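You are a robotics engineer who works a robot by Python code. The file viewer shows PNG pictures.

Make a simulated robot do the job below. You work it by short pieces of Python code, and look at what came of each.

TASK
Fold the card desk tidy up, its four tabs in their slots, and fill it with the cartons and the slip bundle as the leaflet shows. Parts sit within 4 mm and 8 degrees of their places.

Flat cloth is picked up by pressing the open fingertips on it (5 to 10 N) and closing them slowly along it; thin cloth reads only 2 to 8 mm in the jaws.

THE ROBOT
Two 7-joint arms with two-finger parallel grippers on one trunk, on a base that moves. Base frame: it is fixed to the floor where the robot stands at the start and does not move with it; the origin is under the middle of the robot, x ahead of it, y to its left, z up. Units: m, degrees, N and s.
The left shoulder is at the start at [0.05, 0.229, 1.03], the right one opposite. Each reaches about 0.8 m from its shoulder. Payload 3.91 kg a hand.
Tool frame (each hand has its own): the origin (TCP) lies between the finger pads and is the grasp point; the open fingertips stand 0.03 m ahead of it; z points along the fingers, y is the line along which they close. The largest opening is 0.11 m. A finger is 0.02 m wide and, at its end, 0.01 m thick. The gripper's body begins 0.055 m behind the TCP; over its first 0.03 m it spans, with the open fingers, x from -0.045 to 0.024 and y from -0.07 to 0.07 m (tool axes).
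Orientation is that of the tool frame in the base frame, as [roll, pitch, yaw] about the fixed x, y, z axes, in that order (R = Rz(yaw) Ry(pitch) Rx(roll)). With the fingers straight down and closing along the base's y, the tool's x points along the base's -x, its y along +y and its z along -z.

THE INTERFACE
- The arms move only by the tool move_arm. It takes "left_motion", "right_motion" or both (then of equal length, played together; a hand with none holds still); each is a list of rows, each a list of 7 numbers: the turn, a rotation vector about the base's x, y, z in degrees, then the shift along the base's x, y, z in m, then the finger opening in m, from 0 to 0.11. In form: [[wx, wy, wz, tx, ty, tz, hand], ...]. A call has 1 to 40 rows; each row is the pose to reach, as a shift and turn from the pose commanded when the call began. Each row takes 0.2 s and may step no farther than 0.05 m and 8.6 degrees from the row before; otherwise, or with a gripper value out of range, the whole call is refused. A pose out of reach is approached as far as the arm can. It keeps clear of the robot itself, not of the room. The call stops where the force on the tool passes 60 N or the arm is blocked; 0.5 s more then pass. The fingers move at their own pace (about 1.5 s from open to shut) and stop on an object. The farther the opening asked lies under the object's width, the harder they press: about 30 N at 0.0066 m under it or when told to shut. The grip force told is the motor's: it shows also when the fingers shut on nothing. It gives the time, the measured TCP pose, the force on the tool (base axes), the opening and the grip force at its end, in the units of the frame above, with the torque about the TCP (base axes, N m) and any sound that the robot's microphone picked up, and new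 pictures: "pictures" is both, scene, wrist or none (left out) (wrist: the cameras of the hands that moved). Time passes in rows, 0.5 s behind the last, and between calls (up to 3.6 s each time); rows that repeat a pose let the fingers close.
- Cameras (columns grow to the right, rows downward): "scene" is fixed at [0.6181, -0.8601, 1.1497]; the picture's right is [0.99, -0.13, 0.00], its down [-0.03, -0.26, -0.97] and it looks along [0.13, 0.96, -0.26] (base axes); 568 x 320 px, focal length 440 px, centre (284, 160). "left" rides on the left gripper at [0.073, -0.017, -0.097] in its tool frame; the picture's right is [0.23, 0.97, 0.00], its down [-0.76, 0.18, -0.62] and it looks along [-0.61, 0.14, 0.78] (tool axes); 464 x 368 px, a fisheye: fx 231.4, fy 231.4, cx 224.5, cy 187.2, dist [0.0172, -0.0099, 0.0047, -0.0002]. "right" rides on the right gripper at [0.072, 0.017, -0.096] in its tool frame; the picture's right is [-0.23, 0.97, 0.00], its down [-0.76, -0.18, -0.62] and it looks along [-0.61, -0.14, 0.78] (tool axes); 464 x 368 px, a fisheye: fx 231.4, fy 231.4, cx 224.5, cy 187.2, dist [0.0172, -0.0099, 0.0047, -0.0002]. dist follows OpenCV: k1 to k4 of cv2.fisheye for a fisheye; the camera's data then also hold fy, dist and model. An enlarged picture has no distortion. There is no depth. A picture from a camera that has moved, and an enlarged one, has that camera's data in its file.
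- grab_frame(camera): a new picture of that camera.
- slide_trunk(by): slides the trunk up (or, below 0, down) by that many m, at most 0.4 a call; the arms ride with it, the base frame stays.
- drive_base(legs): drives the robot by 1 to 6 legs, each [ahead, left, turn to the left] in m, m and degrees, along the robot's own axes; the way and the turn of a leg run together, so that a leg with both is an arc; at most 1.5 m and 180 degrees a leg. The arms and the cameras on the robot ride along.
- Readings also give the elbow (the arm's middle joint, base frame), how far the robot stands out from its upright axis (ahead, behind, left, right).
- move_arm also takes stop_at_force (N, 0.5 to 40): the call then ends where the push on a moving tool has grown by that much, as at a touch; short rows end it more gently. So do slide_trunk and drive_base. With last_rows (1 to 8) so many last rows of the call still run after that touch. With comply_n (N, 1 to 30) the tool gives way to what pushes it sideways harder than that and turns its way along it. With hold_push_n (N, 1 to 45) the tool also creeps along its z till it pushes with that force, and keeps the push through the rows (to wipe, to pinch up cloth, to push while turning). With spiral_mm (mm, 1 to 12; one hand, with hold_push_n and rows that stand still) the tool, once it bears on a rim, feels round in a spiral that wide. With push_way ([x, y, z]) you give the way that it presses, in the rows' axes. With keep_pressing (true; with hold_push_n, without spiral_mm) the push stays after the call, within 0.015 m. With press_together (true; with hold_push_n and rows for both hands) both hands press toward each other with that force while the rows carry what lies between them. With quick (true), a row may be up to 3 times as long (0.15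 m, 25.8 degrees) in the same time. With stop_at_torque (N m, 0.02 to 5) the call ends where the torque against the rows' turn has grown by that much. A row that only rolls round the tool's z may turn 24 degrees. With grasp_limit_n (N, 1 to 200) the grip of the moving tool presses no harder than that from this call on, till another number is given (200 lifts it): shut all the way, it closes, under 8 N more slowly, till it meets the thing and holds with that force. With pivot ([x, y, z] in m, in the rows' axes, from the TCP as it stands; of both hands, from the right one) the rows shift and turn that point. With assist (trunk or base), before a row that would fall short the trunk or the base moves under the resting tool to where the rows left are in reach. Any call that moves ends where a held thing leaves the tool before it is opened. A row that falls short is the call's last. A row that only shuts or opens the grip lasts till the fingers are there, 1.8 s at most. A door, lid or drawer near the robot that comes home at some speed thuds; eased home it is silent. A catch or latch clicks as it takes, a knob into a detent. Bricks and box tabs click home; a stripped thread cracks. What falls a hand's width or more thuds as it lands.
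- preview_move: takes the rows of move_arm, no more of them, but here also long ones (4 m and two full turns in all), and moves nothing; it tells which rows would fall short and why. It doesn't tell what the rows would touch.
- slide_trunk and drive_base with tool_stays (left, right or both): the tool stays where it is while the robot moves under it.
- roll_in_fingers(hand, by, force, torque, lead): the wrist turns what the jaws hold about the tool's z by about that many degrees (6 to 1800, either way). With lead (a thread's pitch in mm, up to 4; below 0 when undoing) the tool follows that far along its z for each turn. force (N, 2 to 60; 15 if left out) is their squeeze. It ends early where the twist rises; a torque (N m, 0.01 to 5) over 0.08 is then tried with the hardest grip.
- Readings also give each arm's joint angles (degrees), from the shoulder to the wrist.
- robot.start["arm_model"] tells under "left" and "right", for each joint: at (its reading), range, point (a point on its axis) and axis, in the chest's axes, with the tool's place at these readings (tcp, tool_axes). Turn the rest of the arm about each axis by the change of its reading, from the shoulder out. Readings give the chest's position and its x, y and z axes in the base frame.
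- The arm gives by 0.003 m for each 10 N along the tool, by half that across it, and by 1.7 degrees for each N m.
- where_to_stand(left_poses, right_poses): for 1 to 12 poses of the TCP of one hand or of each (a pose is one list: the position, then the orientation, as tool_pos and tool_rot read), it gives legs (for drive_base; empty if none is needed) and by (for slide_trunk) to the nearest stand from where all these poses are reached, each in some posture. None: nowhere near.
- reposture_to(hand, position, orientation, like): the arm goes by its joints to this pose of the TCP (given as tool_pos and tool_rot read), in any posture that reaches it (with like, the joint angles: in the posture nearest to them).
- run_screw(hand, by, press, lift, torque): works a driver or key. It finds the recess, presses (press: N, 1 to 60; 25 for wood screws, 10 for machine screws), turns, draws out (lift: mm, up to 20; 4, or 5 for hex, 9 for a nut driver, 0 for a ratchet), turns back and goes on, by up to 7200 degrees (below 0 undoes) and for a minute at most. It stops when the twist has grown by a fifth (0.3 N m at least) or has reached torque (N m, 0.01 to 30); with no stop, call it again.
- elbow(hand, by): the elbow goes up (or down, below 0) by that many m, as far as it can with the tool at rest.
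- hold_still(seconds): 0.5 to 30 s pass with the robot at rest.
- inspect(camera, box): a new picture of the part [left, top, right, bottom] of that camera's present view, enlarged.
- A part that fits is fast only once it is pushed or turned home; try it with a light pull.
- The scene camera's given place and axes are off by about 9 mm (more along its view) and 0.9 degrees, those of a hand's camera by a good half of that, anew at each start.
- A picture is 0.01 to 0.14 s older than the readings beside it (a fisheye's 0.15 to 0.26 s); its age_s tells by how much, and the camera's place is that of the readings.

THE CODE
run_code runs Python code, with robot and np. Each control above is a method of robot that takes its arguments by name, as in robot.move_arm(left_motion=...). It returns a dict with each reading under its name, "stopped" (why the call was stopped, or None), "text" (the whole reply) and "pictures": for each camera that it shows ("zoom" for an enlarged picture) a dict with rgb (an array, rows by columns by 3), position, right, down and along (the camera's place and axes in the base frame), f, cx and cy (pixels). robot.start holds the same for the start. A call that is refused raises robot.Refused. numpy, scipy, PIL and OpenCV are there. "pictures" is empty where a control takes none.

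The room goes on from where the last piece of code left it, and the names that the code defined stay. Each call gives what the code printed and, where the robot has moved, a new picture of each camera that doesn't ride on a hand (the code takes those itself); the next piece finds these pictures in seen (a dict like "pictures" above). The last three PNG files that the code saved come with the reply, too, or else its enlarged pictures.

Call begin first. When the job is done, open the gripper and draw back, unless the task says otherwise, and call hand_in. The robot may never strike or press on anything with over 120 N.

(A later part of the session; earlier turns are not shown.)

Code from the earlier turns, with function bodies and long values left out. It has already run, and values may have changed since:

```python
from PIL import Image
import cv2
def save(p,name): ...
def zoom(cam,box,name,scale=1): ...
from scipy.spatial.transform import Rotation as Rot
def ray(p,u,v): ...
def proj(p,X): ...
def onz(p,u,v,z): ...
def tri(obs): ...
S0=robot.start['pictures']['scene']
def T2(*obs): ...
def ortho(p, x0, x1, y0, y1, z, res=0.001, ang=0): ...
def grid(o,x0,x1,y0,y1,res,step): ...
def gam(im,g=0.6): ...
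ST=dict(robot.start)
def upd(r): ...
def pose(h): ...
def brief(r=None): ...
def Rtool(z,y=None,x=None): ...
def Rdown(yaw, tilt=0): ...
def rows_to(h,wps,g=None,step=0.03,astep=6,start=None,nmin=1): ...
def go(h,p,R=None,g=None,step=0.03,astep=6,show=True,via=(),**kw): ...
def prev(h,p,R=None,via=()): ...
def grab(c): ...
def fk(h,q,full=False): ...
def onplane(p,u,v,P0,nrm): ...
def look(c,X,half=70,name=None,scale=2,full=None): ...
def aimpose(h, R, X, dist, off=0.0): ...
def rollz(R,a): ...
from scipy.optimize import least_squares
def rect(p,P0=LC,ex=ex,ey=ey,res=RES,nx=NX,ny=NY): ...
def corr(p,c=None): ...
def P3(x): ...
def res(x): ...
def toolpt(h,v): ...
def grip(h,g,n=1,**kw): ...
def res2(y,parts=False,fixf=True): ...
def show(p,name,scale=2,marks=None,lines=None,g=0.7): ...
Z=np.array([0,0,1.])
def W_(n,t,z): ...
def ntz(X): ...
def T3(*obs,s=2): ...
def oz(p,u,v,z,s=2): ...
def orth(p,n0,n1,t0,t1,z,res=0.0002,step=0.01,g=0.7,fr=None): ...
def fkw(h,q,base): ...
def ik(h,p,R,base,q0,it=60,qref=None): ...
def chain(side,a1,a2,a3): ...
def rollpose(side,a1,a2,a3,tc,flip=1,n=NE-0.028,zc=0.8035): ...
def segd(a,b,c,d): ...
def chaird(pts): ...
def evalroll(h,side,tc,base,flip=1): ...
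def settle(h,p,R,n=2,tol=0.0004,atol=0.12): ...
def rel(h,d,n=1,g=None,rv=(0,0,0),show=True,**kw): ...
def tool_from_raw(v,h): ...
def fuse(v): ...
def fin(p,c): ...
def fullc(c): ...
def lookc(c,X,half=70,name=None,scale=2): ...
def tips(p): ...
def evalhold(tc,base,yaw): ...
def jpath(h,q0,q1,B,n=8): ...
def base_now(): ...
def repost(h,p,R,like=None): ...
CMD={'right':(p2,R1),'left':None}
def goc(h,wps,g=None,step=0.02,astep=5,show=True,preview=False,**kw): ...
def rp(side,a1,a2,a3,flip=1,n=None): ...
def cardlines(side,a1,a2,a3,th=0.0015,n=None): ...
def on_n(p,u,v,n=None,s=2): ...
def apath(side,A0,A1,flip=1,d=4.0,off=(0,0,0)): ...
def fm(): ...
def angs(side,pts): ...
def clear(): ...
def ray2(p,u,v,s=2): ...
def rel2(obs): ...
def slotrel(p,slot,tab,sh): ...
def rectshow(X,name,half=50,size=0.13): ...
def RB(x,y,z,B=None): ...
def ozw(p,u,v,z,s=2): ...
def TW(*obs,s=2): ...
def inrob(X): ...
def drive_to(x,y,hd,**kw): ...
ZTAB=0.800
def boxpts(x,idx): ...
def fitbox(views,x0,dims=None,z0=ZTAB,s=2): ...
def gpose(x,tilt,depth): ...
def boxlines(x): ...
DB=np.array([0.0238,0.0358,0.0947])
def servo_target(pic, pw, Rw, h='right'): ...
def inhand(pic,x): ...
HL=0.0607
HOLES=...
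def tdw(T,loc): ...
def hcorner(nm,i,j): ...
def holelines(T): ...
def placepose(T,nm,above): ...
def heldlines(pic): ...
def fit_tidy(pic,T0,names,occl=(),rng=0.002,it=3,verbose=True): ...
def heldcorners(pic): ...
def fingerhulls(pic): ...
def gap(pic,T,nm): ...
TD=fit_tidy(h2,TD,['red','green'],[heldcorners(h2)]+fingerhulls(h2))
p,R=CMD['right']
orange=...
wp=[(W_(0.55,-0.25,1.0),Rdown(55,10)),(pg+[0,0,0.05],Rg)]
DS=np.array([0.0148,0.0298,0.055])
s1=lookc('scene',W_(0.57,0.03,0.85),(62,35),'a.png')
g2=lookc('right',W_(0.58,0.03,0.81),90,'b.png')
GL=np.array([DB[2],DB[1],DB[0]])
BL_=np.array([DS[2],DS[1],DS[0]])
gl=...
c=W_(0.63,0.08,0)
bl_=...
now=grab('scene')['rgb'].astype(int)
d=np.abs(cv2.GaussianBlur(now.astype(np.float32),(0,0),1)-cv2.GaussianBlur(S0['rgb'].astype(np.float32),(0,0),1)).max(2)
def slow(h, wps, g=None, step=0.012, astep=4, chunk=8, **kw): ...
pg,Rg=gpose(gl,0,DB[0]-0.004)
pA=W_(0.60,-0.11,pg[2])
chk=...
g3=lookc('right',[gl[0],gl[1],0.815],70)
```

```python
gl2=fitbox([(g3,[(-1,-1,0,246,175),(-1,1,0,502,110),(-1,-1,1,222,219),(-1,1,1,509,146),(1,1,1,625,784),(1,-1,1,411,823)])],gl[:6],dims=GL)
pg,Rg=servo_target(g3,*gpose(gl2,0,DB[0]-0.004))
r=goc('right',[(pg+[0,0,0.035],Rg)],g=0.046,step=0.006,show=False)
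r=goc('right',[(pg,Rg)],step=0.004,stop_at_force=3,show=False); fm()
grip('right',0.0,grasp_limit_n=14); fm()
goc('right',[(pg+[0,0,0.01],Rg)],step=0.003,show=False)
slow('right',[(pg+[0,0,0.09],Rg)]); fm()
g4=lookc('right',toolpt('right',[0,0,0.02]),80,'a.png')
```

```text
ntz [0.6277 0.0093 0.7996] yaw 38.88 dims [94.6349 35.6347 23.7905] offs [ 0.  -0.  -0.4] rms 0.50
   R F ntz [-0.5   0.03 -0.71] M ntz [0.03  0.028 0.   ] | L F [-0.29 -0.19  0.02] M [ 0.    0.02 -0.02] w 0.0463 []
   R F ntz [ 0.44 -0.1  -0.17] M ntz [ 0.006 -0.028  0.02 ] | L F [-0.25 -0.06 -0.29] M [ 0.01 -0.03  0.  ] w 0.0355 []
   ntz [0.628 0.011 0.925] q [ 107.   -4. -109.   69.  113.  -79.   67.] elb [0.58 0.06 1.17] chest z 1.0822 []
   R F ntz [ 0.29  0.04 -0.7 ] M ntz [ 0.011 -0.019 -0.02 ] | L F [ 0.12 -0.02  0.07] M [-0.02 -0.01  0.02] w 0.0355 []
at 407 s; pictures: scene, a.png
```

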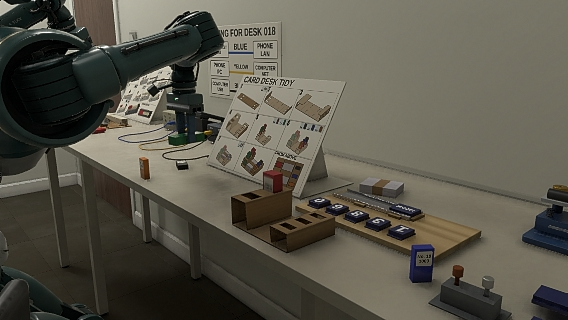

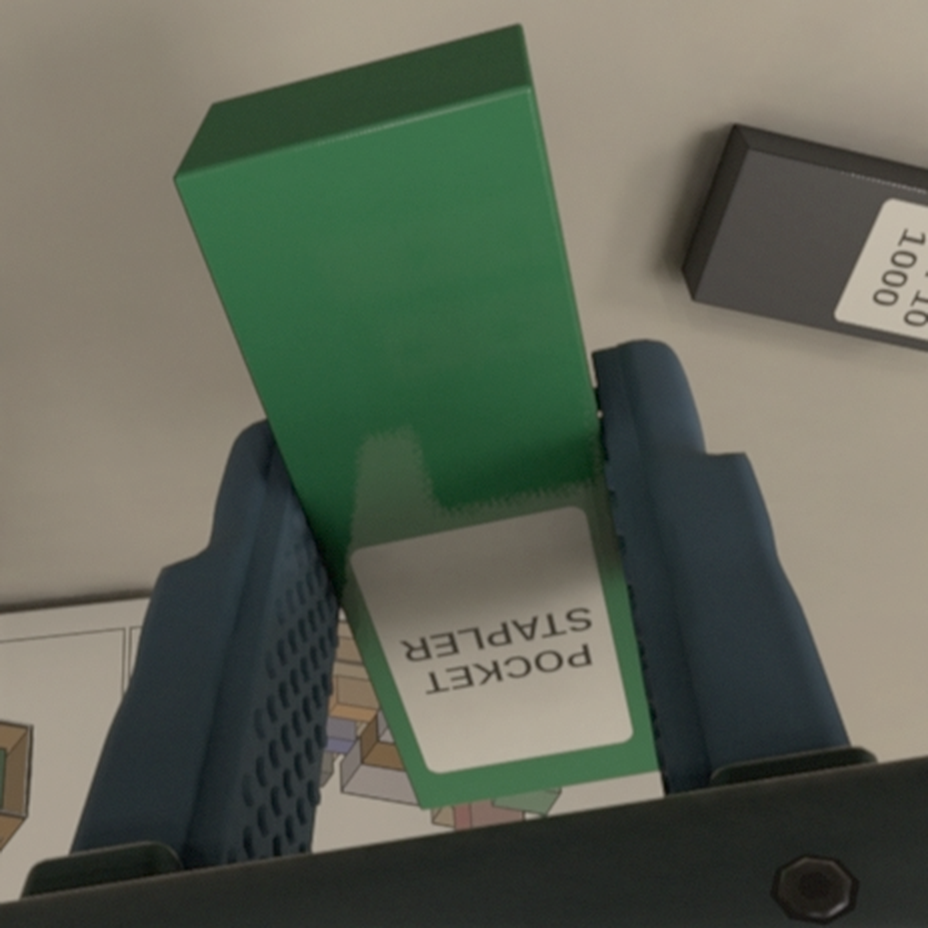

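```python
pA=W_(0.615,-0.08,pg[2]); H=np.array([0,0,0.09])
wp=[(pA+H,Rdown(120)),(pA+H,Rdown(190)),(pA+H,Rdown(255))]
print(goc('right',wp+[(pA,Rdown(255))],preview=True,step=0.04,astep=8.5))
slow('right',wp,astep=7,chunk=11)
slow('right',[(pA+[0,0,0.006],Rdown(255))],step=0.008,chunk=12)
r=rel('right',[0,0,-0.012],14,stop_at_force=2.5); CMD['right']=pose('right'); fm()
```

```text
right hand would fall short: row 23, 24, 25, 26, 27, 28, 29, 30 (row 23: joint 3, 7 at its end (1 is at the shoulder); short by 0.002 m and 47.0 degrees; another posture of the arm reaches the last pose; with assist the robot looks for a place from which the rows are in reach)
   ntz [ 0.616 -0.074  0.924] q [ 106.   14. -104.   88.  106.  -80.   -4.] elb [ 0.63 -0.01  1.16] chest z 1.0793 []
   ntz [ 0.615 -0.08   0.924] q [102.  16. -99.  89. 102. -84. -73.] elb [ 0.64 -0.02  1.14] chest z 1.0784 []
   ntz [ 0.615 -0.08   0.924] q [  99.   16.  -95.   89.   99.  -87. -144.] elb [ 0.64 -0.02  1.13] chest z 1.0794 []
   ntz [ 0.614 -0.081  0.838] q [  91.   15. -101.   89.   91.  -80. -144.] elb [ 0.65 -0.01  1.08] chest z 1.0793 []
t 420.1 stopped stopped in row 9 (right hand): the force on the tool changed by as much as was asked; the commanded pose now lies on the row's line, as far along as the tool got
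  left [0.2133 0.5001 1.1012] [-179.7   24.5 -111.9] F [ 0.1 -0.3  0.1] M [ 0.   -0.01  0.04] w 0.11 g 0.1 
     q [ 152.1   82.9 -110.5  127.1  -83.1  110.8 -109.8] elb [-0.0772  0.473   1.1262]
  right [0.5597 0.2693 0.8351] [179.8   0.1  75. ] F [ 0.5 -0.5  0. ] M [-0.04  0.03  0.01] w 0.0355 g 14.2 
     q [  90.9   15.1 -101.    88.6   91.1  -79.5 -143.7] elb [ 0.6472 -0.0107  1.0803]
   ["right joints allow a turn about the tool's z of: [320.0, -20.0]", "stopped in row 9 (right hand): the force on the tool changed by as much as was asked; the commanded pose now lies on the row's line, as far along as the tool got"]
   R F ntz [ 0.24 -0.05  0.11] M ntz [-0.061  0.016 -0.02 ] | L F [0.03 0.06 0.36] M [ 0.   -0.01 -0.02] w 0.0355 []
at 421 s; pictures: scene
```

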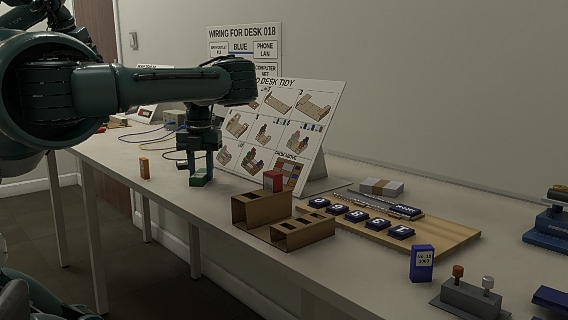

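```python
grip('right',0.056); p,R=CMD['right']
gl3=np.r_[pA[:2],255.,GL,ZTAB]
def leanpose(x,back,tip_h):
    # fingers lean toward the carton's bottom end; the fingertip centre lies 'back' from the top end
    u=np.array([np.cos(np.radians(x[2])),np.sin(np.radians(x[2])),0]); R=Rdown(x[2],-45)
    tip=np.array([x[0],x[1],x[6]+tip_h])+u*(x[3]/2-back)
    return tip-R.apply([0,0,0.0292]),R
pq,Rq=leanpose(gl3,0.028,0.0105); print(ntz(pq))
wp=[(p+[0,0,0.05],R),(pq+[0,0,0.06],Rq)]
t1=goc('right',wp+[(pq,Rq),(pq+[0,0,0.12],Rq),(pq+[0,0,0.12],rollz(Rq,85)),(pq+[0,0,0.12],rollz(Rq,170))],preview=True,step=0.045,astep=8.5); print(t1)
if 'every row' in goc('right',wp,preview=True):
    slow('right',wp,step=0.01); upd(robot.hold_still(seconds=0.5))
    g5=lookc('right',[gl3[0],gl3[1],0.815],70)
    show(g5,'a.png',lines=boxlines(gl3),marks=tips(g5))
```

```text
[ 0.5852 -0.1067  0.8311]
every row is in reach
   ntz [ 0.61  -0.085  0.886] q [  95.   21.  -97.   98.   89.  -79. -139.] elb [ 0.66 -0.04  1.1 ] chest z 1.0794 []
   ntz [ 0.59  -0.102  0.89 ] q [  91.   37.  -99.  125.   53.  -61. -118.] elb [ 0.68 -0.12  1.08] chest z 1.0808 []
   ntz [ 0.586 -0.106  0.89 ] q [  87.   41.  -99.  130.   40.  -59. -113.] elb [ 0.68 -0.14  1.06] chest z 1.0808 []
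at 427 s; pictures: scene, a.png
```

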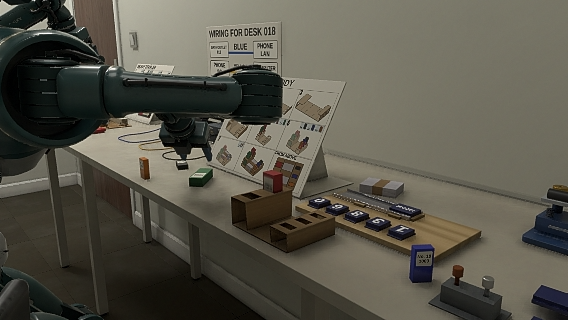

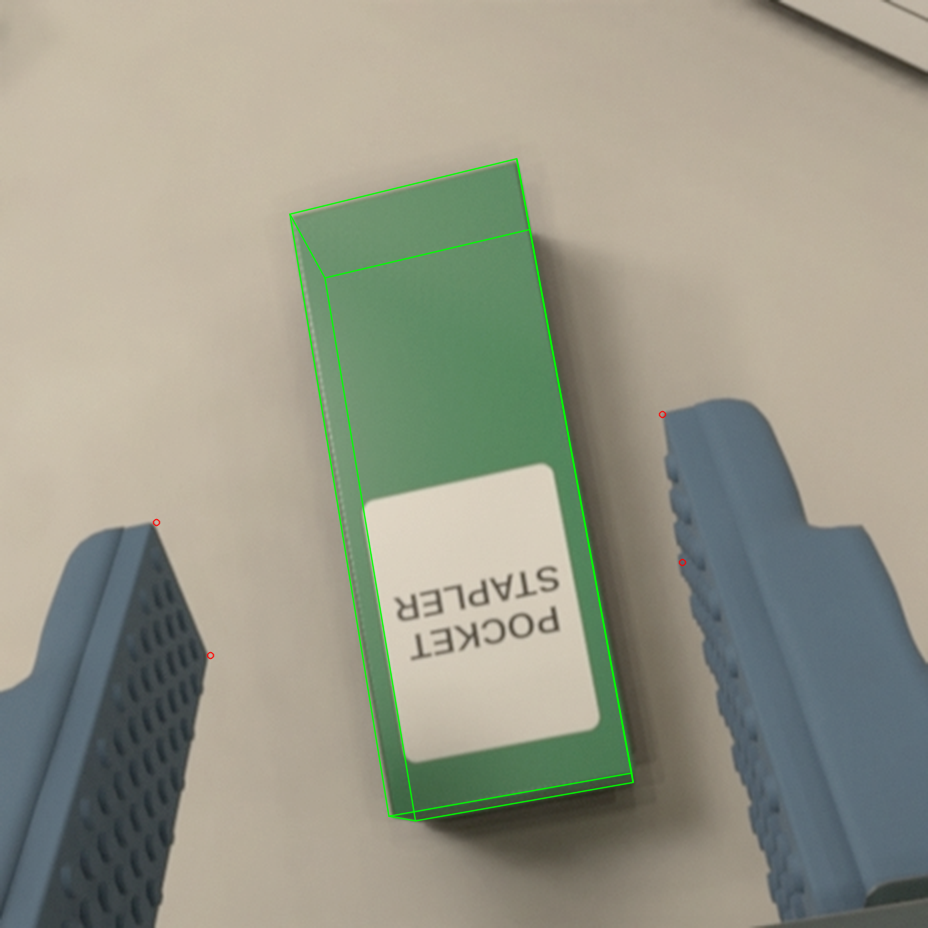

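```python
pq2,Rq2=servo_target(g5,pq,Rq); print(ntz(pq2-pq)*1000)
goc('right',[(pq2+[0,0,0.02],Rq2)],g=0.048,step=0.006,show=False)
goc('right',[(pq2,Rq2)],step=0.003,stop_at_force=3); fm()
grip('right',0.0,grasp_limit_n=20); fm()
g6=lookc('right',[gl3[0],gl3[1],0.815],90,'a.png')
goc('right',[(pq2+[0,0,0.01],Rq2)],step=0.003,show=False)
up=pq2+[0,0,0.125]
slow('right',[(up,Rq2)],step=0.012,chunk=12)
t1=goc('right',[(up,rollz(Rq2,90)),(up,rollz(Rq2,178))],preview=True,astep=8); print(t1)
print(goc('right',[(up,rollz(Rq2,-90))],preview=True,astep=8))
```

```text
[ 1.0953 -0.113   1.0685]
t 430.4 stopped None
  left [0.2133 0.5001 1.1012] [-179.7   24.5 -111.9] F [ 0.3 -0.1 -0.2] M [0.02 0.03 0.01] w 0.11 g 0.1 
     q [ 151.9   83.2 -110.6  127.4  -83.4  110.6 -109.7] elb [-0.0742  0.4661  1.1249]
  right [0.548  0.2317 0.8297] [-180.   -45.2   74.9] F [-0.8 -0.5  0. ] M [ 0.01 -0.01  0.  ] w 0.0484 g 0.1 
     q [  78.9   39.7 -103.   125.9   28.4  -55.9 -110.5] elb [ 0.6712 -0.1439  1.0285]
   ["right joints allow a turn about the tool's z of: [300.0, -110.0]"]
  err ntz mm [-0.9  0.6 -2.5] deg [ 0.26 -0.32 -0.18]
   R F ntz [ 0.73 -0.55 -0.13] M ntz [-0.028 -0.006  0.   ] | L F [ 0.11 -0.14  0.42] M [ 0.02  0.03 -0.02] w 0.0484 []
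   R F ntz [-0.19 -0.    0.36] M ntz [-0.02   0.025 -0.01 ] | L F [-0.19  0.13  0.16] M [ 0.02 -0.    0.05] w 0.0355 []
   ntz [ 0.586 -0.108  0.957] q [  98.   41.  -95.  131.   55.  -61. -116.] elb [ 0.68 -0.15  1.11] chest z 1.0775 []
every row is in reach
every row is in reach
at 436 s; pictures: scene, a.png
```

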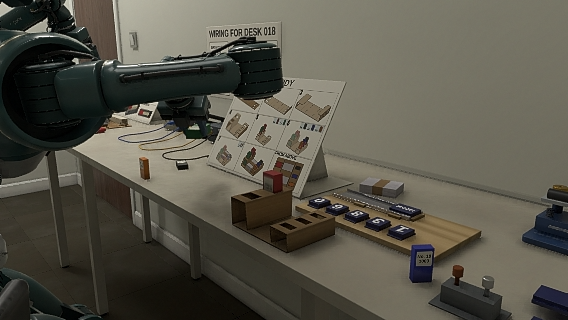

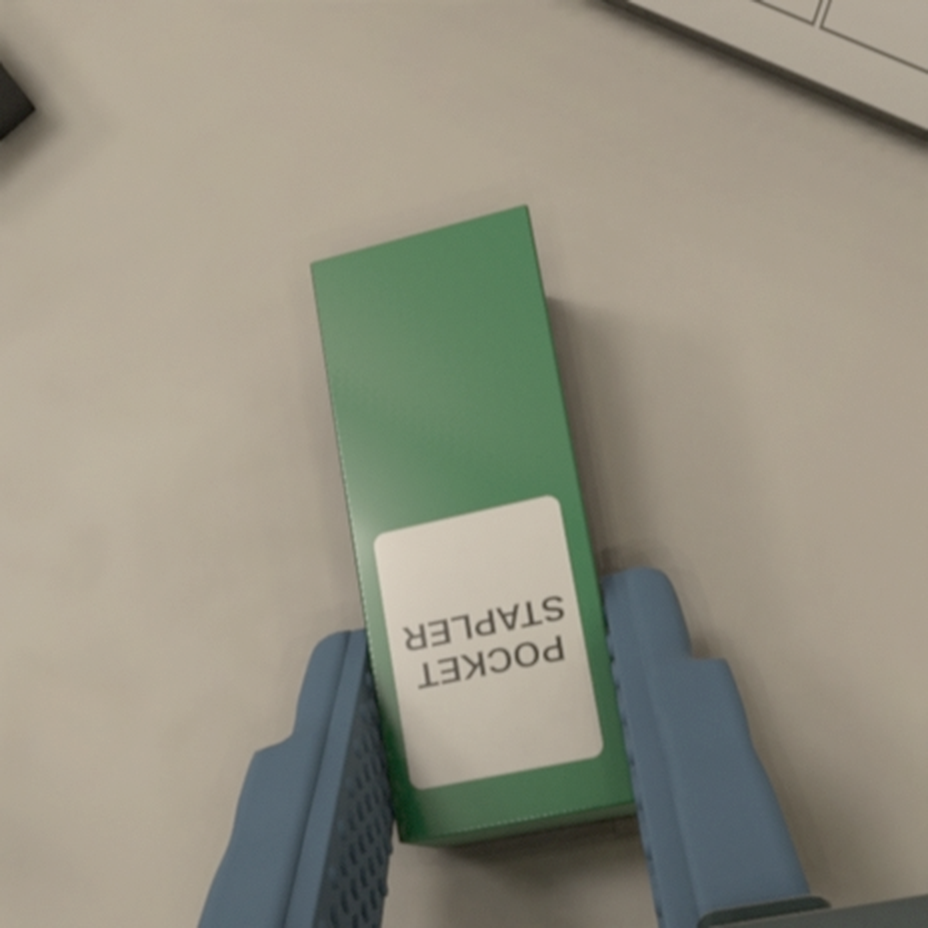

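```python
gl4=fitbox([(g6,[(-1,1,1,309,263),(-1,-1,1,528,204),(1,1,0,402,843)])] if False else [(g6,[(-1,-1,1,309,263),(-1,1,1,528,204),(1,-1,0,402,843)])],gl3[:6],dims=GL)
def lying2held(pic,x):
    u=np.array([np.cos(np.radians(x[2])),np.sin(np.radians(x[2])),0])
    Rb=Rot.from_matrix(np.c_[-Z,np.cross(u,-Z),u]); Pb=np.array([x[0],x[1],x[6]+x[5]/2])-u*x[3]/2
    P,R=pic['tool']; return R.inv().apply(Pb-P),R.inv()*Rb,np.array([x[5],x[4],x[3]])
HELD=lying2held(g6,gl4); print(HELD[0],HELD[1].as_euler('xyz',degrees=True))
slow('right',[(up,rollz(Rq2,90)),(up,rollz(Rq2,180))],astep=7,chunk=9); fm()
g7=lookc('right',toolpt('right',HELD[0]*0.6),90)
show(g7,'a.png',lines=heldlines(g7))
P_,R_t=g7['tool']; print('carton up axis',ntz((R_t*HELD[1]).apply([0,0,1])),'bottom',ntz(P_+R_t.apply(HELD[0])))
```

```text
ntz [ 0.6133 -0.0774  0.7994] yaw 251.92 dims [94.459  36.1242 23.5759] offs [-0.   0.  -0.6] rms 2.34
[ 0.048  -0.0003  0.075 ] [-177.0522  -44.8085 -179.9553]
   ntz [ 0.586 -0.107  0.957] q [ 86.  41. -83. 131.  54. -69. -60.] elb [ 0.68 -0.15  1.06] chest z 1.0775 []
   ntz [ 0.586 -0.107  0.955] q [ 74.  39. -71. 130.  51. -76.  -3.] elb [ 0.67 -0.14  1.02] chest z 1.0803 []
   ntz [ 0.586 -0.107  0.956] q [ 64.  35. -60. 131.  48. -84.  46.] elb [ 0.66 -0.13  0.97] chest z 1.0803 []
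   R F ntz [ 0.31  0.23 -0.45] M ntz [0.005 0.008 0.   ] | L F [ 0.03 -0.56  0.19] M [-0.01  0.02 -0.05] w 0.0355 []
carton up axis [ 0.036  -0.0362  0.9987] bottom [ 0.5999 -0.0943  0.8688]
at 443 s; pictures: scene, a.png
```

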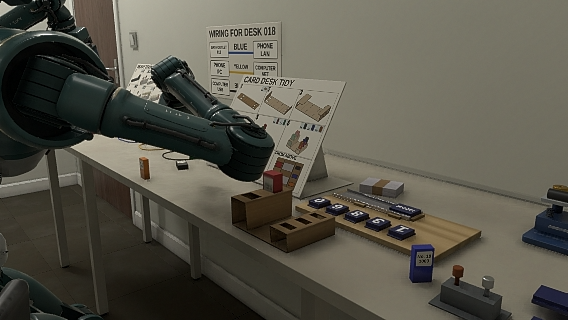

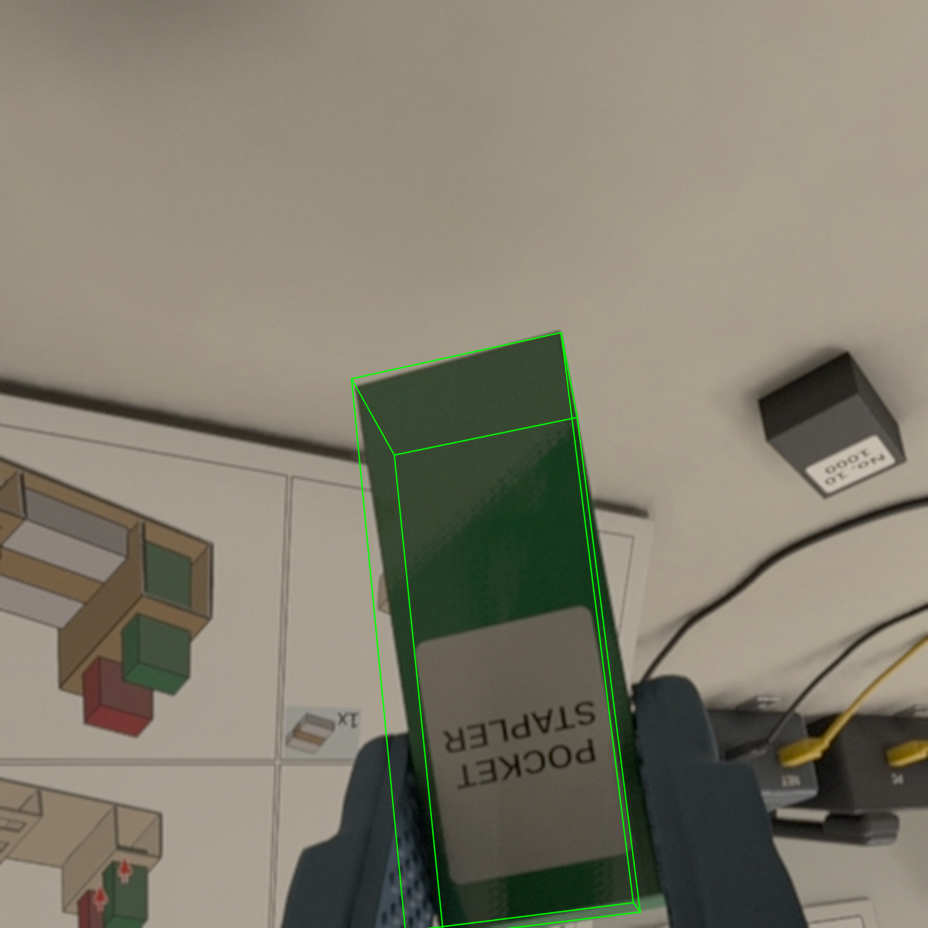

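```python
r=upd(robot.elbow(hand='right',by=0.17)); brief(r)
def fitlying(pic,obs,x0):
    x0=np.array(x0)
    def f(v):
        x=x0.copy(); x[:2]=v
        return (((proj(pic,boxpts(x,[o[:3] for o in obs]))+.5)*2-.5)-np.array([o[3:] for o in obs])).ravel()
    r=least_squares(f,x0[:2],x_scale=0.001); x=x0.copy(); x[:2]=r.x; print(r.fun.round(1)); return x
yw=np.degrees(np.arctan2(*g6['tool'][1].apply([0,1,0])[[1,0]]))-90
gl4=fitlying(g6,[(-1,-1,1,309,263),(-1,1,1,528,204)],np.r_[gl3[:2],yw,GL,ZTAB])
HELD=lying2held(g6,gl4); print(HELD[0],HELD[1].as_euler('xyz',degrees=True))
g7=lookc('right',toolpt('right',HELD[0]*0.6),90)
show(g7,'a.png',lines=heldlines(g7))
P_,R_t=g7['tool']; print('carton up axis',ntz((R_t*HELD[1]).apply([0,0,1])),'bottom',ntz(P_+R_t.apply(HELD[0])))
```

```text
t 444.9 stopped None
  left [0.2134 0.5    1.1013] [-179.7   24.5 -111.9] F [ 0.5  0.6 -0.4] M [ 0.03 -0.01  0.03] w 0.11 g 0.1 
     q [ 150.3   83.1 -108.6  127.2  -83.3  111.  -109.7] elb [-0.0749  0.4705  1.1235]
  right [0.5483 0.2312 0.9562] [-179.9   44.6 -105. ] F [ 0.3 -0.1 -0.7] M [0.   0.03 0.01] w 0.0355 g 17.2 
     q [ 107.    39.8 -104.9  130.6   55.5  -55.3   68.8] elb [ 0.6714 -0.1492  1.1484]
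[-0.2  0.2  0.2 -0.2]
[0.0477 0.0001 0.0736] [ 179.9685  -44.8085 -179.9553]
carton up axis [0.0015 0.0023 1.    ] bottom [ 0.5988 -0.0944  0.8706]
at 445 s; pictures: scene, a.png
```

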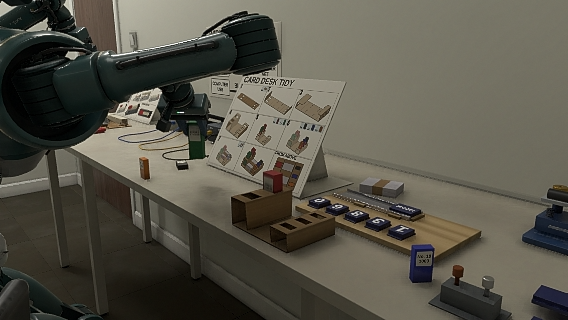

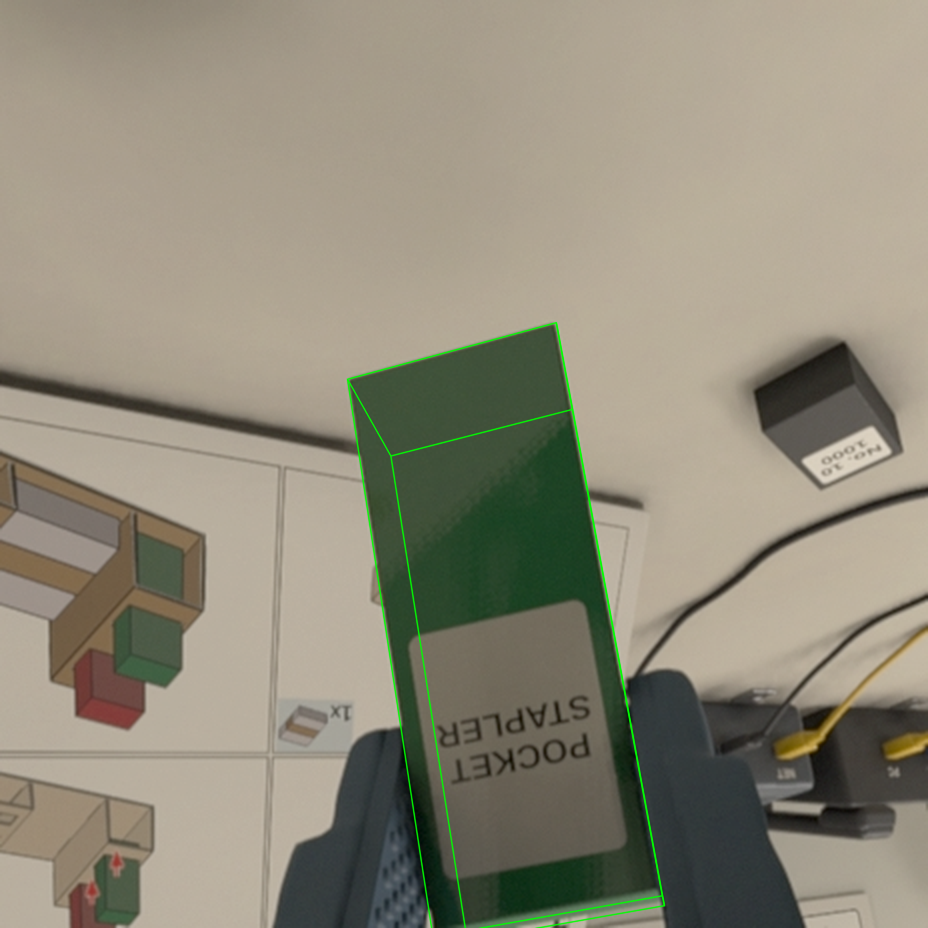

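```python
def slow(h,wps,g=None,step=0.012,astep=4,chunk=8,emin=1.03,**kw):
    p0,R0=CMD[h]; rows=rows_to(h,wps,g,step,astep,start=CMD[h])
    W=[(p0+np.array(r[3:6]),Rot.from_rotvec(r[:3],degrees=True)*R0) for r in rows]
    for i in range(0,len(W),chunk):
        t=goc(h,W[i:i+chunk],g=g,step=0.05,astep=8.5,preview=True)
        if 'every row' not in t: print('NOT RUN',t); raise RuntimeError('short')
        r=goc(h,W[i:i+chunk],g=g,step=0.05,astep=8.5,show=False,**kw)
        print('   ntz',ntz(pose(h)[0]).round(3),'q',np.array(ST[h+'_joint angles']).round(0),'elb',ntz(ST[h+'_elbow']).round(2),[l for l in r['text'].split('\n') if 'heard' in l or 'short' in l])
        if r['stopped'] or 'short' in r['text']: print('STOP',r['text']); raise RuntimeError('stopped')
        if ST[h+'_elbow'][2]<emin:
            upd(robot.elbow(hand=h,by=0.08)); print('   elbow raised to',ST[h+'_elbow'])
    return True
p,R=CMD['right']
slow('right',[(p+[0,0,-0.064],R)],step=0.008,chunk=4)
r=rel('right',[0,0,-0.012],16,stop_at_force=2.0); CMD['right']=pose('right'); fm()
g8=lookc('right',toolpt('right',HELD[0]*0.6),90); P_,R_t=g8['tool']; Pb=P_+R_t.apply(HELD[0]); print('bottom',ntz(Pb))
```

```text
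ntz [ 0.585 -0.106  0.929] q [ 102.   40. -106.  130.   49.  -55.   71.] elb [ 0.49 -0.49  1.13] []
   ntz [ 0.586 -0.107  0.9  ] q [ 100.   39. -109.  130.   43.  -54.   73.] elb [ 0.49 -0.49  1.11] []
   ntz [ 0.585 -0.107  0.894] q [  98.   39. -109.  130.   42.  -54.   74.] elb [ 0.49 -0.49  1.11] []
t 450.6 stopped stopped in row 10 (right hand): the force on the tool changed by as much as was asked; the commanded pose now lies on the row's line, as far along as the tool got
  left [0.2133 0.5001 1.1012] [-179.7   24.5 -111.9] F [-0.2  0.6  0.4] M [ 0.01  0.   -0.03] w 0.11 g 0.1 
     q [ 150.5   82.8 -108.4  126.8  -83.   111.2 -109.8] elb [-0.0727  0.4703  1.1223]
  right [0.5488 0.2316 0.8881] [-179.9   44.7 -105. ] F [0.3 0.  0. ] M [ 0.01  0.02 -0.01] w 0.0355 g 17.3 
     q [  97.3   38.7 -109.6  129.4   40.3  -53.9   74. ] elb [ 0.6763 -0.1358  1.1005]
   ["right joints allow a turn about the tool's z of: [180.0, -300.0]", "stopped in row 10 (right hand): the force on the tool changed by as much as was asked; the commanded pose now lies on the row's line, as far along as the tool got"]
   R F ntz [0.39 0.33 0.12] M ntz [ 0.008 -0.005  0.02 ] | L F [ 0.22  0.04 -0.03] M [-0.02 -0.01  0.02] w 0.0355 []
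bottom [ 0.5991 -0.094   0.8019]
at 451 s; pictures: scene, 736_zoom.png
```

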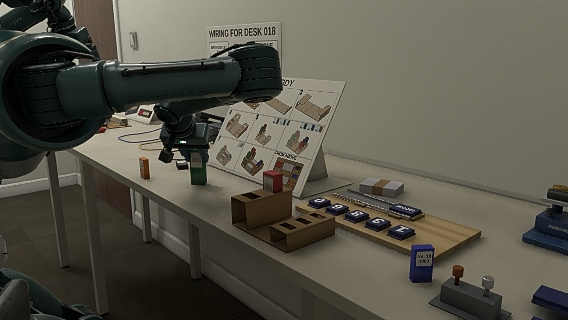

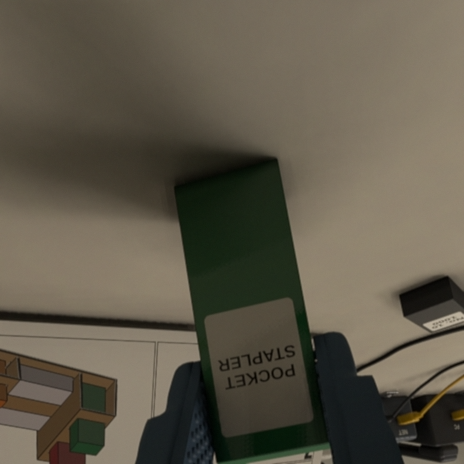

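```python
ZTAB=0.8005
grip('right',0.064); p,R=CMD['right']
green=np.r_[Pb[:2],75.,DB,ZTAB]
pg,Rg=gpose(green,10,0.024)
slow('right',[(p+[0,0,0.05],R),(pg+[0,0,0.04],Rg)],step=0.008,astep=4,chunk=8); upd(robot.hold_still(seconds=0.5))
g1=lookc('right',[green[0],green[1],0.865],55)
show(g1,'a.png',lines=boxlines(green),marks=tips(g1))
```

```text
ntz [ 0.587 -0.106  0.937] q [ 107.   38. -106.  128.   60.  -55.   67.] elb [ 0.49 -0.48  1.14] []
   ntz [ 0.597 -0.095  0.939] q [ 110.   23. -104.  104.  100.  -73.   41.] elb [ 0.51 -0.41  1.17] []
at 456 s; pictures: scene, a.png
```

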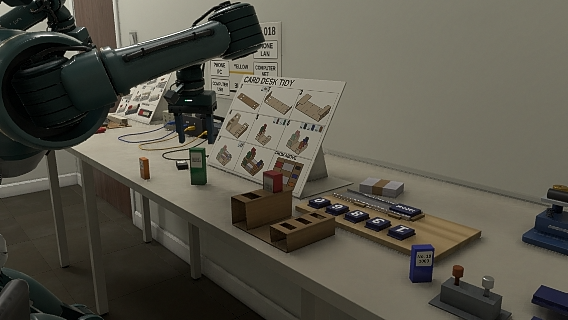

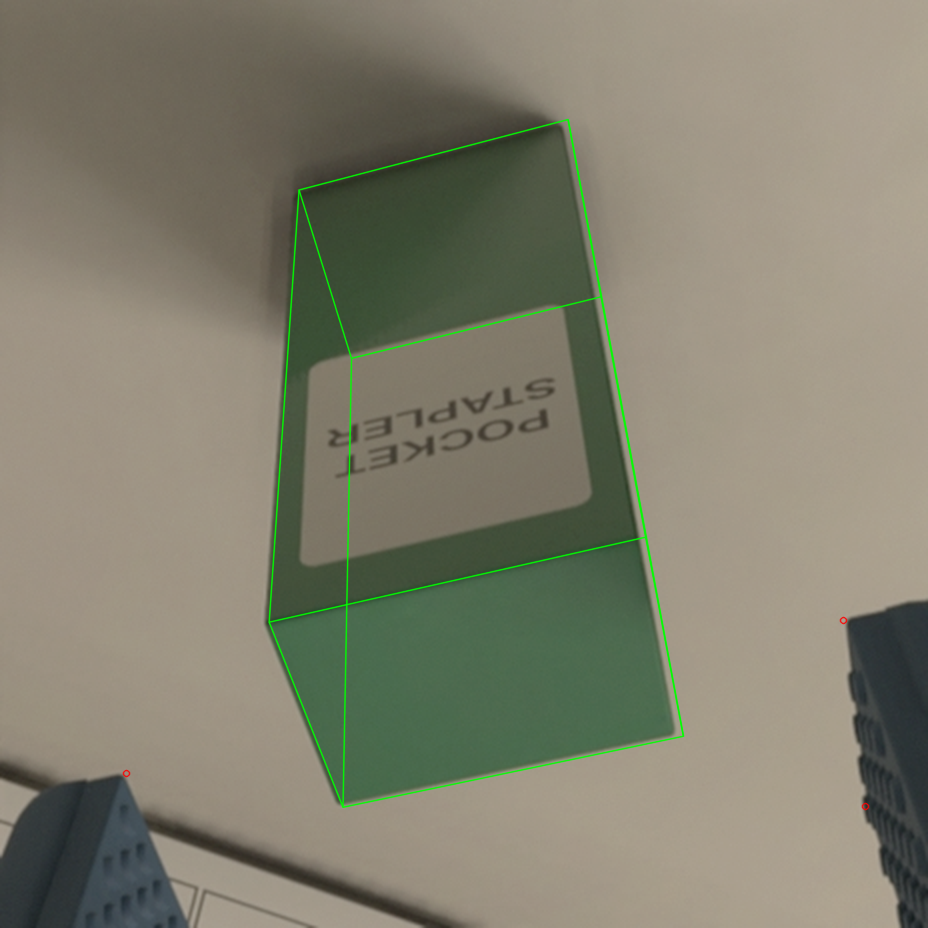

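```python
green2=fitbox([(g1,[(-1,-1,0,298,192),(-1,1,0,562,123),(-1,-1,1,265,623),(-1,1,1,637,539),(1,-1,1,339,805),(1,1,1,676,736)])],green[:6],dims=DB,z0=ZTAB)
pg,Rg=servo_target(g1,*gpose(green2,10,0.024))
goc('right',[(pg+[0,0,0.03],Rg),(pg,Rg)],g=0.048,step=0.005,show=False)
grip('right',0.0,grasp_limit_n=14); fm()
g3=lookc('right',[green2[0],green2[1],0.86],60,'a.png')
```

```text
ntz [ 0.5999 -0.0941  0.8001] yaw 74.97 dims [23.6786 35.5848 94.6676] offs [ 0.   0.  -0.4] rms 0.63
   R F ntz [-0.21 -0.05 -0.48] M ntz [-0.003  0.014  0.01 ] | L F [-0.18 -0.43  0.02] M [ 0.01 -0.03 -0.02] w 0.0358 []
at 461 s; pictures: scene, a.png
```

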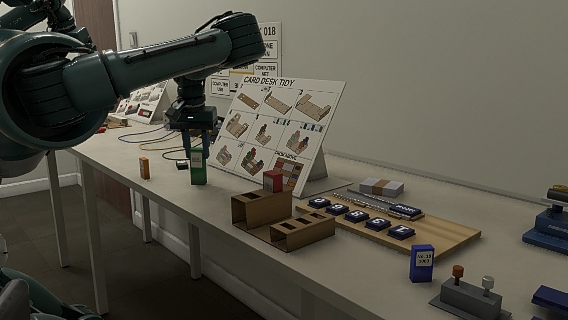

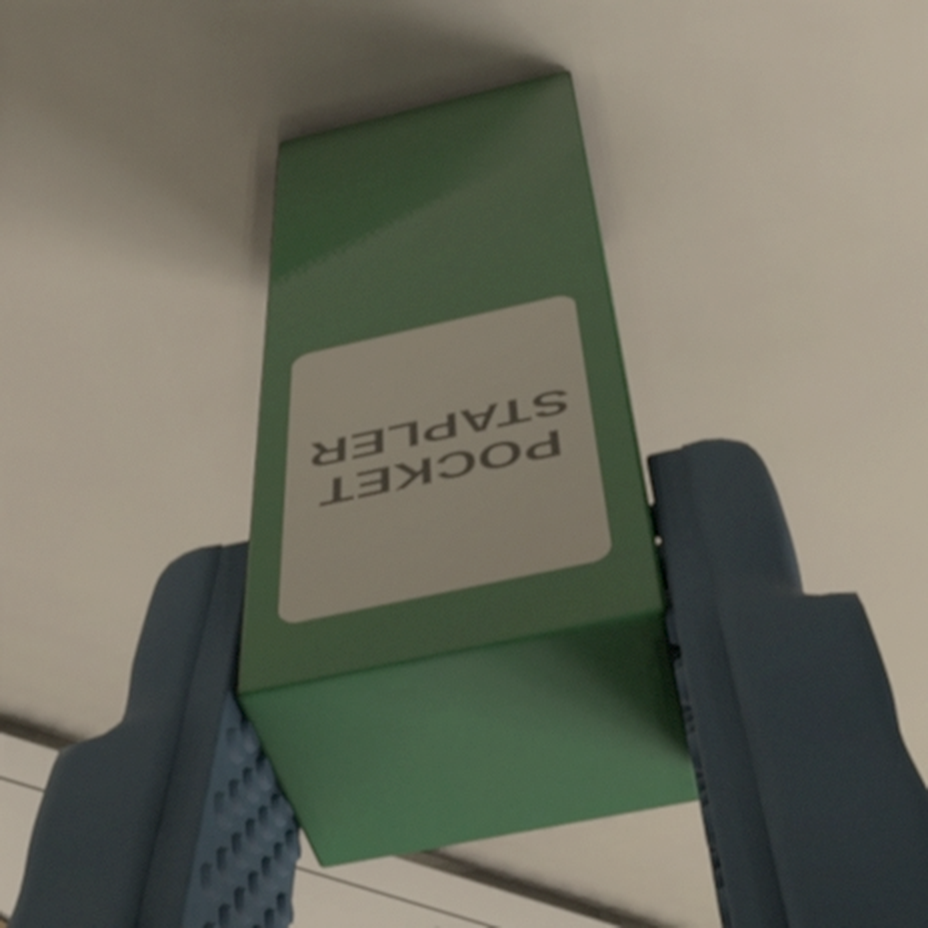

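```python
green3=fitbox([(g3,[(-1,-1,0,279,143),(-1,1,0,571,70),(-1,-1,1,238,694),(-1,1,1,664,611),(1,-1,1,323,867)])],green2[:6],dims=DB,z0=ZTAB)
HELD=inhand(g3,green3); print(HELD[0],HELD[1].as_euler('xyz',degrees=True))
p,R=CMD['right']
goc('right',[(p+[0,0,0.012],R)],step=0.004,show=False)
pp,Rp=placepose(TD,'green',0.02)
slow('right',[(p+[0,0,0.14],R),(pp+[0,0,0.06],Rp),(pp,Rp)],step=0.014,chunk=9); upd(robot.hold_still(seconds=0.5))
def redhull(T,nm='red',D=DB):
    a,b,da,db,h=HOLES[nm]; return tdw(T,[[a+i*(da/2+0.001),b+j*(db/2+0.001),z] for i in(-1,1) for j in(-1,1) for z in(h,D[2]+0.004)])
h1=lookc('right',tdw(TD,[-0.015,0.01,HL-0.01]),80)
TD=fit_tidy(h1,TD,['green','orange','blue','black'],[heldcorners(h1),redhull(TD)]+fingerhulls(h1),rng=0.003); gap(h1,TD,'green')
show(h1,'a.png',lines=holelines(TD)+heldlines(h1))
```

```text
ntz [ 0.6008 -0.0939  0.8   ] yaw 75.11 dims [23.6926 35.7311 94.5865] offs [-0.   0.  -0.5] rms 0.77
[0.0139 0.0003 0.0985] [-179.8095  -10.04    179.8839]
   ntz [ 0.598 -0.096  1.028] q [117.  23. -98.  99. 109. -82.  37.] elb [ 0.5  -0.41  1.21] []
   ntz [ 0.576 -0.205  1.04 ] q [ 123.   42. -100.  113.  110.  -86.   47.] elb [ 0.45 -0.5   1.21] []
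   ntz [ 0.551 -0.324  1.04 ] q [ 128.   64. -102.  122.  108.  -94.   52.] elb [ 0.37 -0.59  1.17] []
   ntz [ 0.534 -0.405  1.005] q [ 127.   80. -105.  127.  100.  -98.   51.] elb [ 0.31 -0.62  1.12] []
   ntz [ 0.534 -0.406  0.98 ] q [ 124.   82. -106.  129.   97.  -95.   52.] elb [ 0.31 -0.63  1.11] []
tidy ntz [ 0.567  -0.4672  0.7996] yaw 33.11 n 148 med res mm 0.135
carton bottom - hole (depth,left,up) mm [-2.62  1.41 20.66] turn deg [-0.04  0.34  0.13]
at 472 s; pictures: scene, a.png
```

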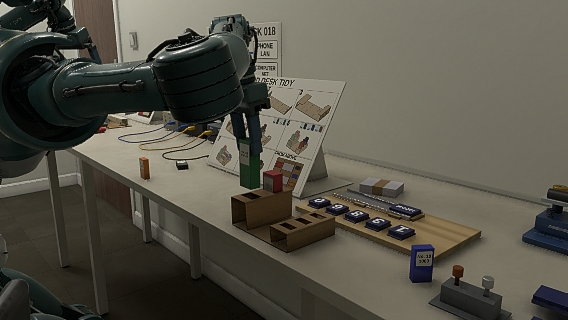

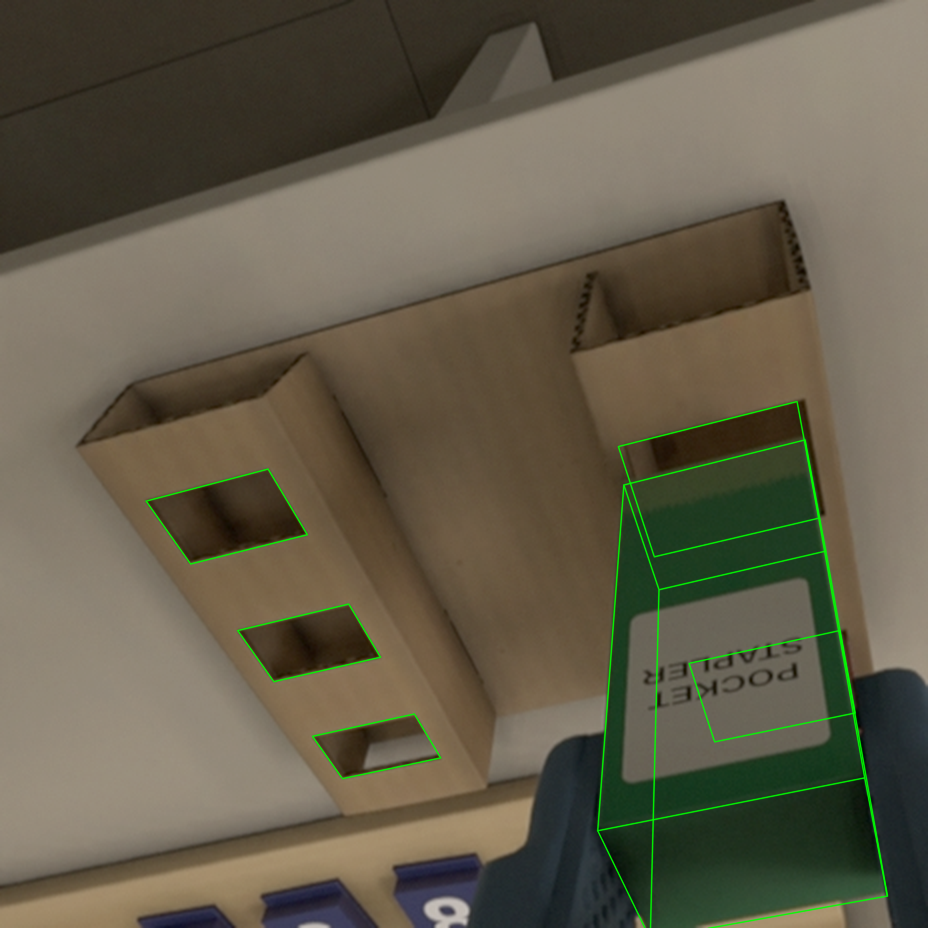

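```python
ZTAB=0.801
h1=lookc('right',tdw(TD,[-0.028,0.06,HL]),40)
TL=fit_tidy(h1,TD,['green'],[heldcorners(h1)],rng=0.003); gap(h1,TL,'green')
pp,Rp=servo_target(h1,*placepose(TL,'green',0.004))
goc('right',[(pp+[0,0,0.008],Rp),(pp,Rp)],step=0.003,show=False); upd(robot.hold_still(seconds=0.5))
h2=lookc('right',tdw(TL,[-0.028,0.06,HL]),40)
TL=fit_tidy(h2,TL,['green'],[heldcorners(h2)]); gap(h2,TL,'green')
show(h2,'a.png',lines=holelines(TL)[1:2]+heldlines(h2))
s2_=lookc('scene',tdw(TL,[-0.028,0.06,HL]),(46,26),'b.png')
```

```text
tidy ntz [ 0.566  -0.4656  0.8014] yaw 32.99 n 17 med res mm 0.025
carton bottom - hole (depth,left,up) mm [-1.83 -0.24 18.82] turn deg [-0.04  0.34  0.24]
tidy ntz [ 0.5673 -0.2734  0.801 ] yaw 33.06 n 0 med res mm 0.000
carton bottom - hole (depth,left,up) mm [  -0.26 -190.93    3.7 ] turn deg [ 0.39 -0.07  0.19]
at 474 s; pictures: scene, a.png, b.png
```

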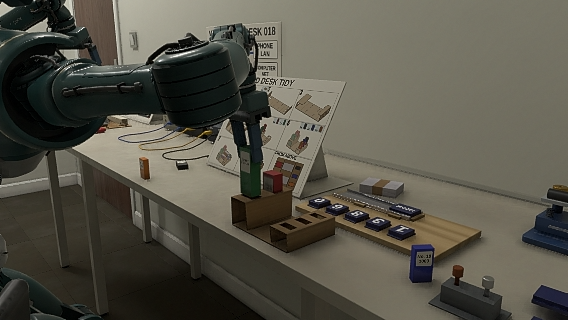

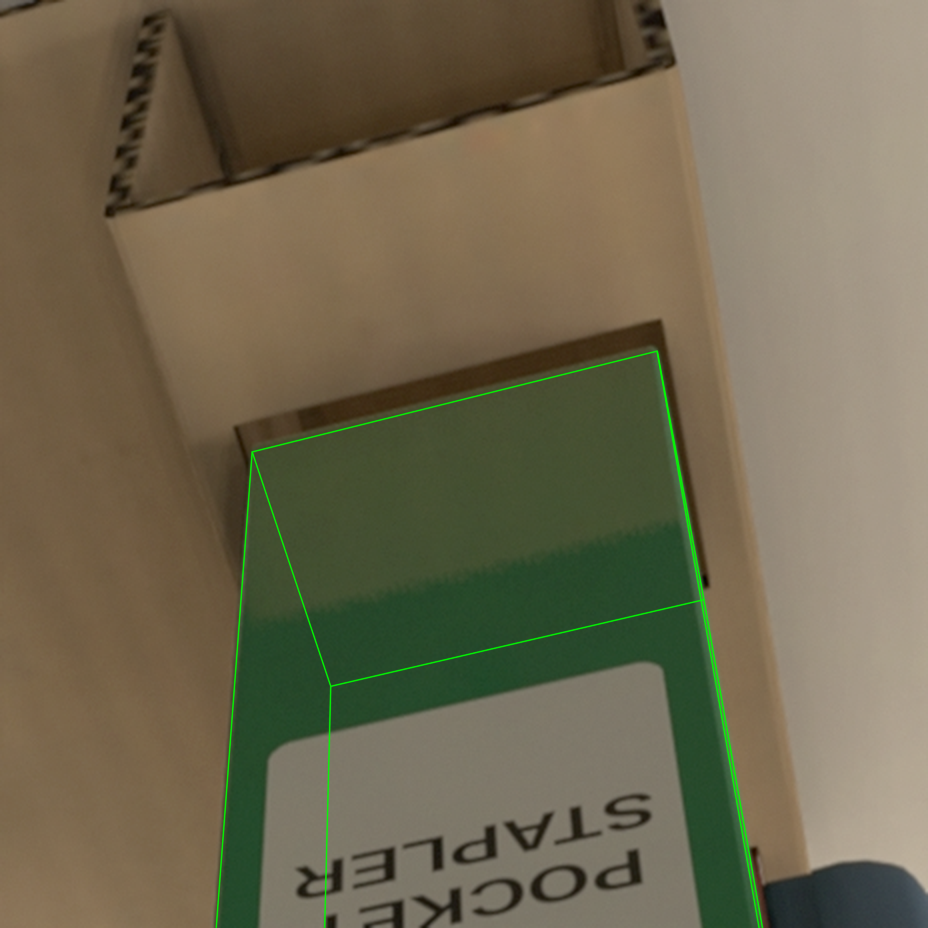

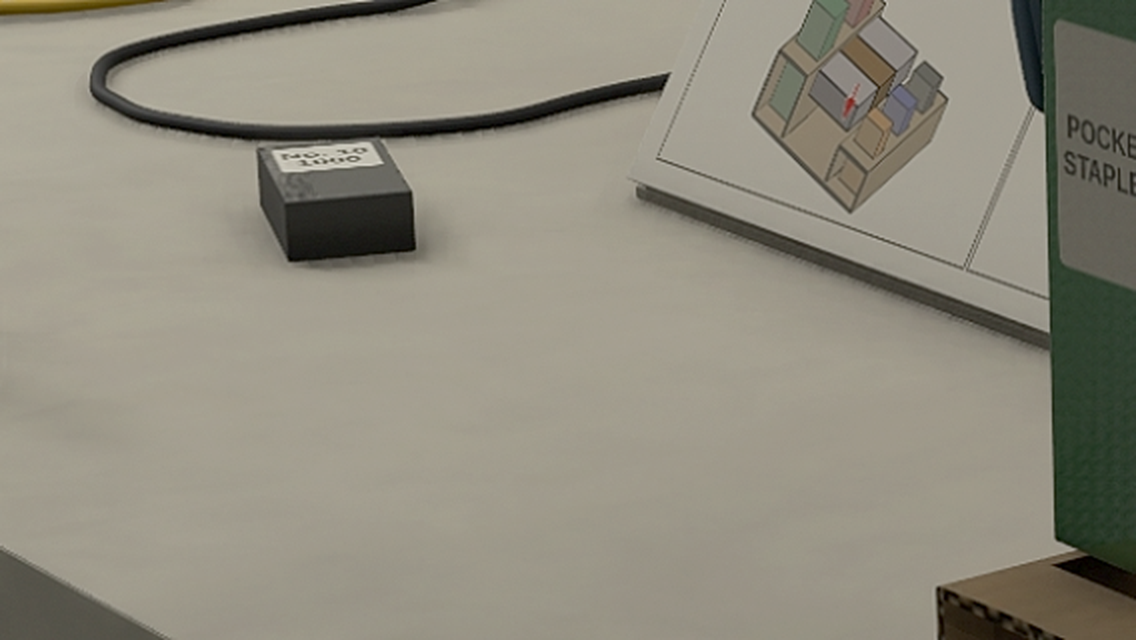

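```python
c=W_(0.567,-0.4655,0); TL=np.array([c[0],c[1],33.1,0.801])
s2_=lookc('scene',tdw(TL,[-0.028,0.06,HL]),(46,26),'b.png')
def offset2(T,nm,views,D):
    # views: (pic, hole corners [(i,j,u,v)], carton bottom corners [(i,j,u,v)])
    a,b,da,db,h=HOLES[nm]
    def f(x):
        out=[]
        for k,(p,hc,cc) in enumerate(views):
            o=x[4+3*k:7+3*k]
            for i,j,u,v in hc: out+=list((proj(p,tdw(T,hcorner(nm,i,j))+o)[0]+.5)*2-.5-[u,v])
            for i,j,u,v in cc:
                q=Rot.from_euler('z',x[3],degrees=True).apply([i*D[0]/2,j*D[1]/2,0])+[a,b,h]+x[:3]
                out+=list((proj(p,tdw(T,q)+o)[0]+.5)*2-.5-[u,v])
            out+=list(o/(0.003 if p['cam']=='scene' else 0.001))
        return np.array(out)
    r=least_squares(f,np.zeros(4+3*len(views)),x_scale=np.r_[.001,.001,.001,1,np.full(3*len(views),.001)])
    print('carton - hole (depth,left,up) mm',(r.x[:3]*1000).round(2),'yaw %.2f'%r.x[3],'rms %.2f'%np.sqrt((r.fun**2).mean())); return r.x[:4]
```

```text
at 474 s; pictures: b.png
```

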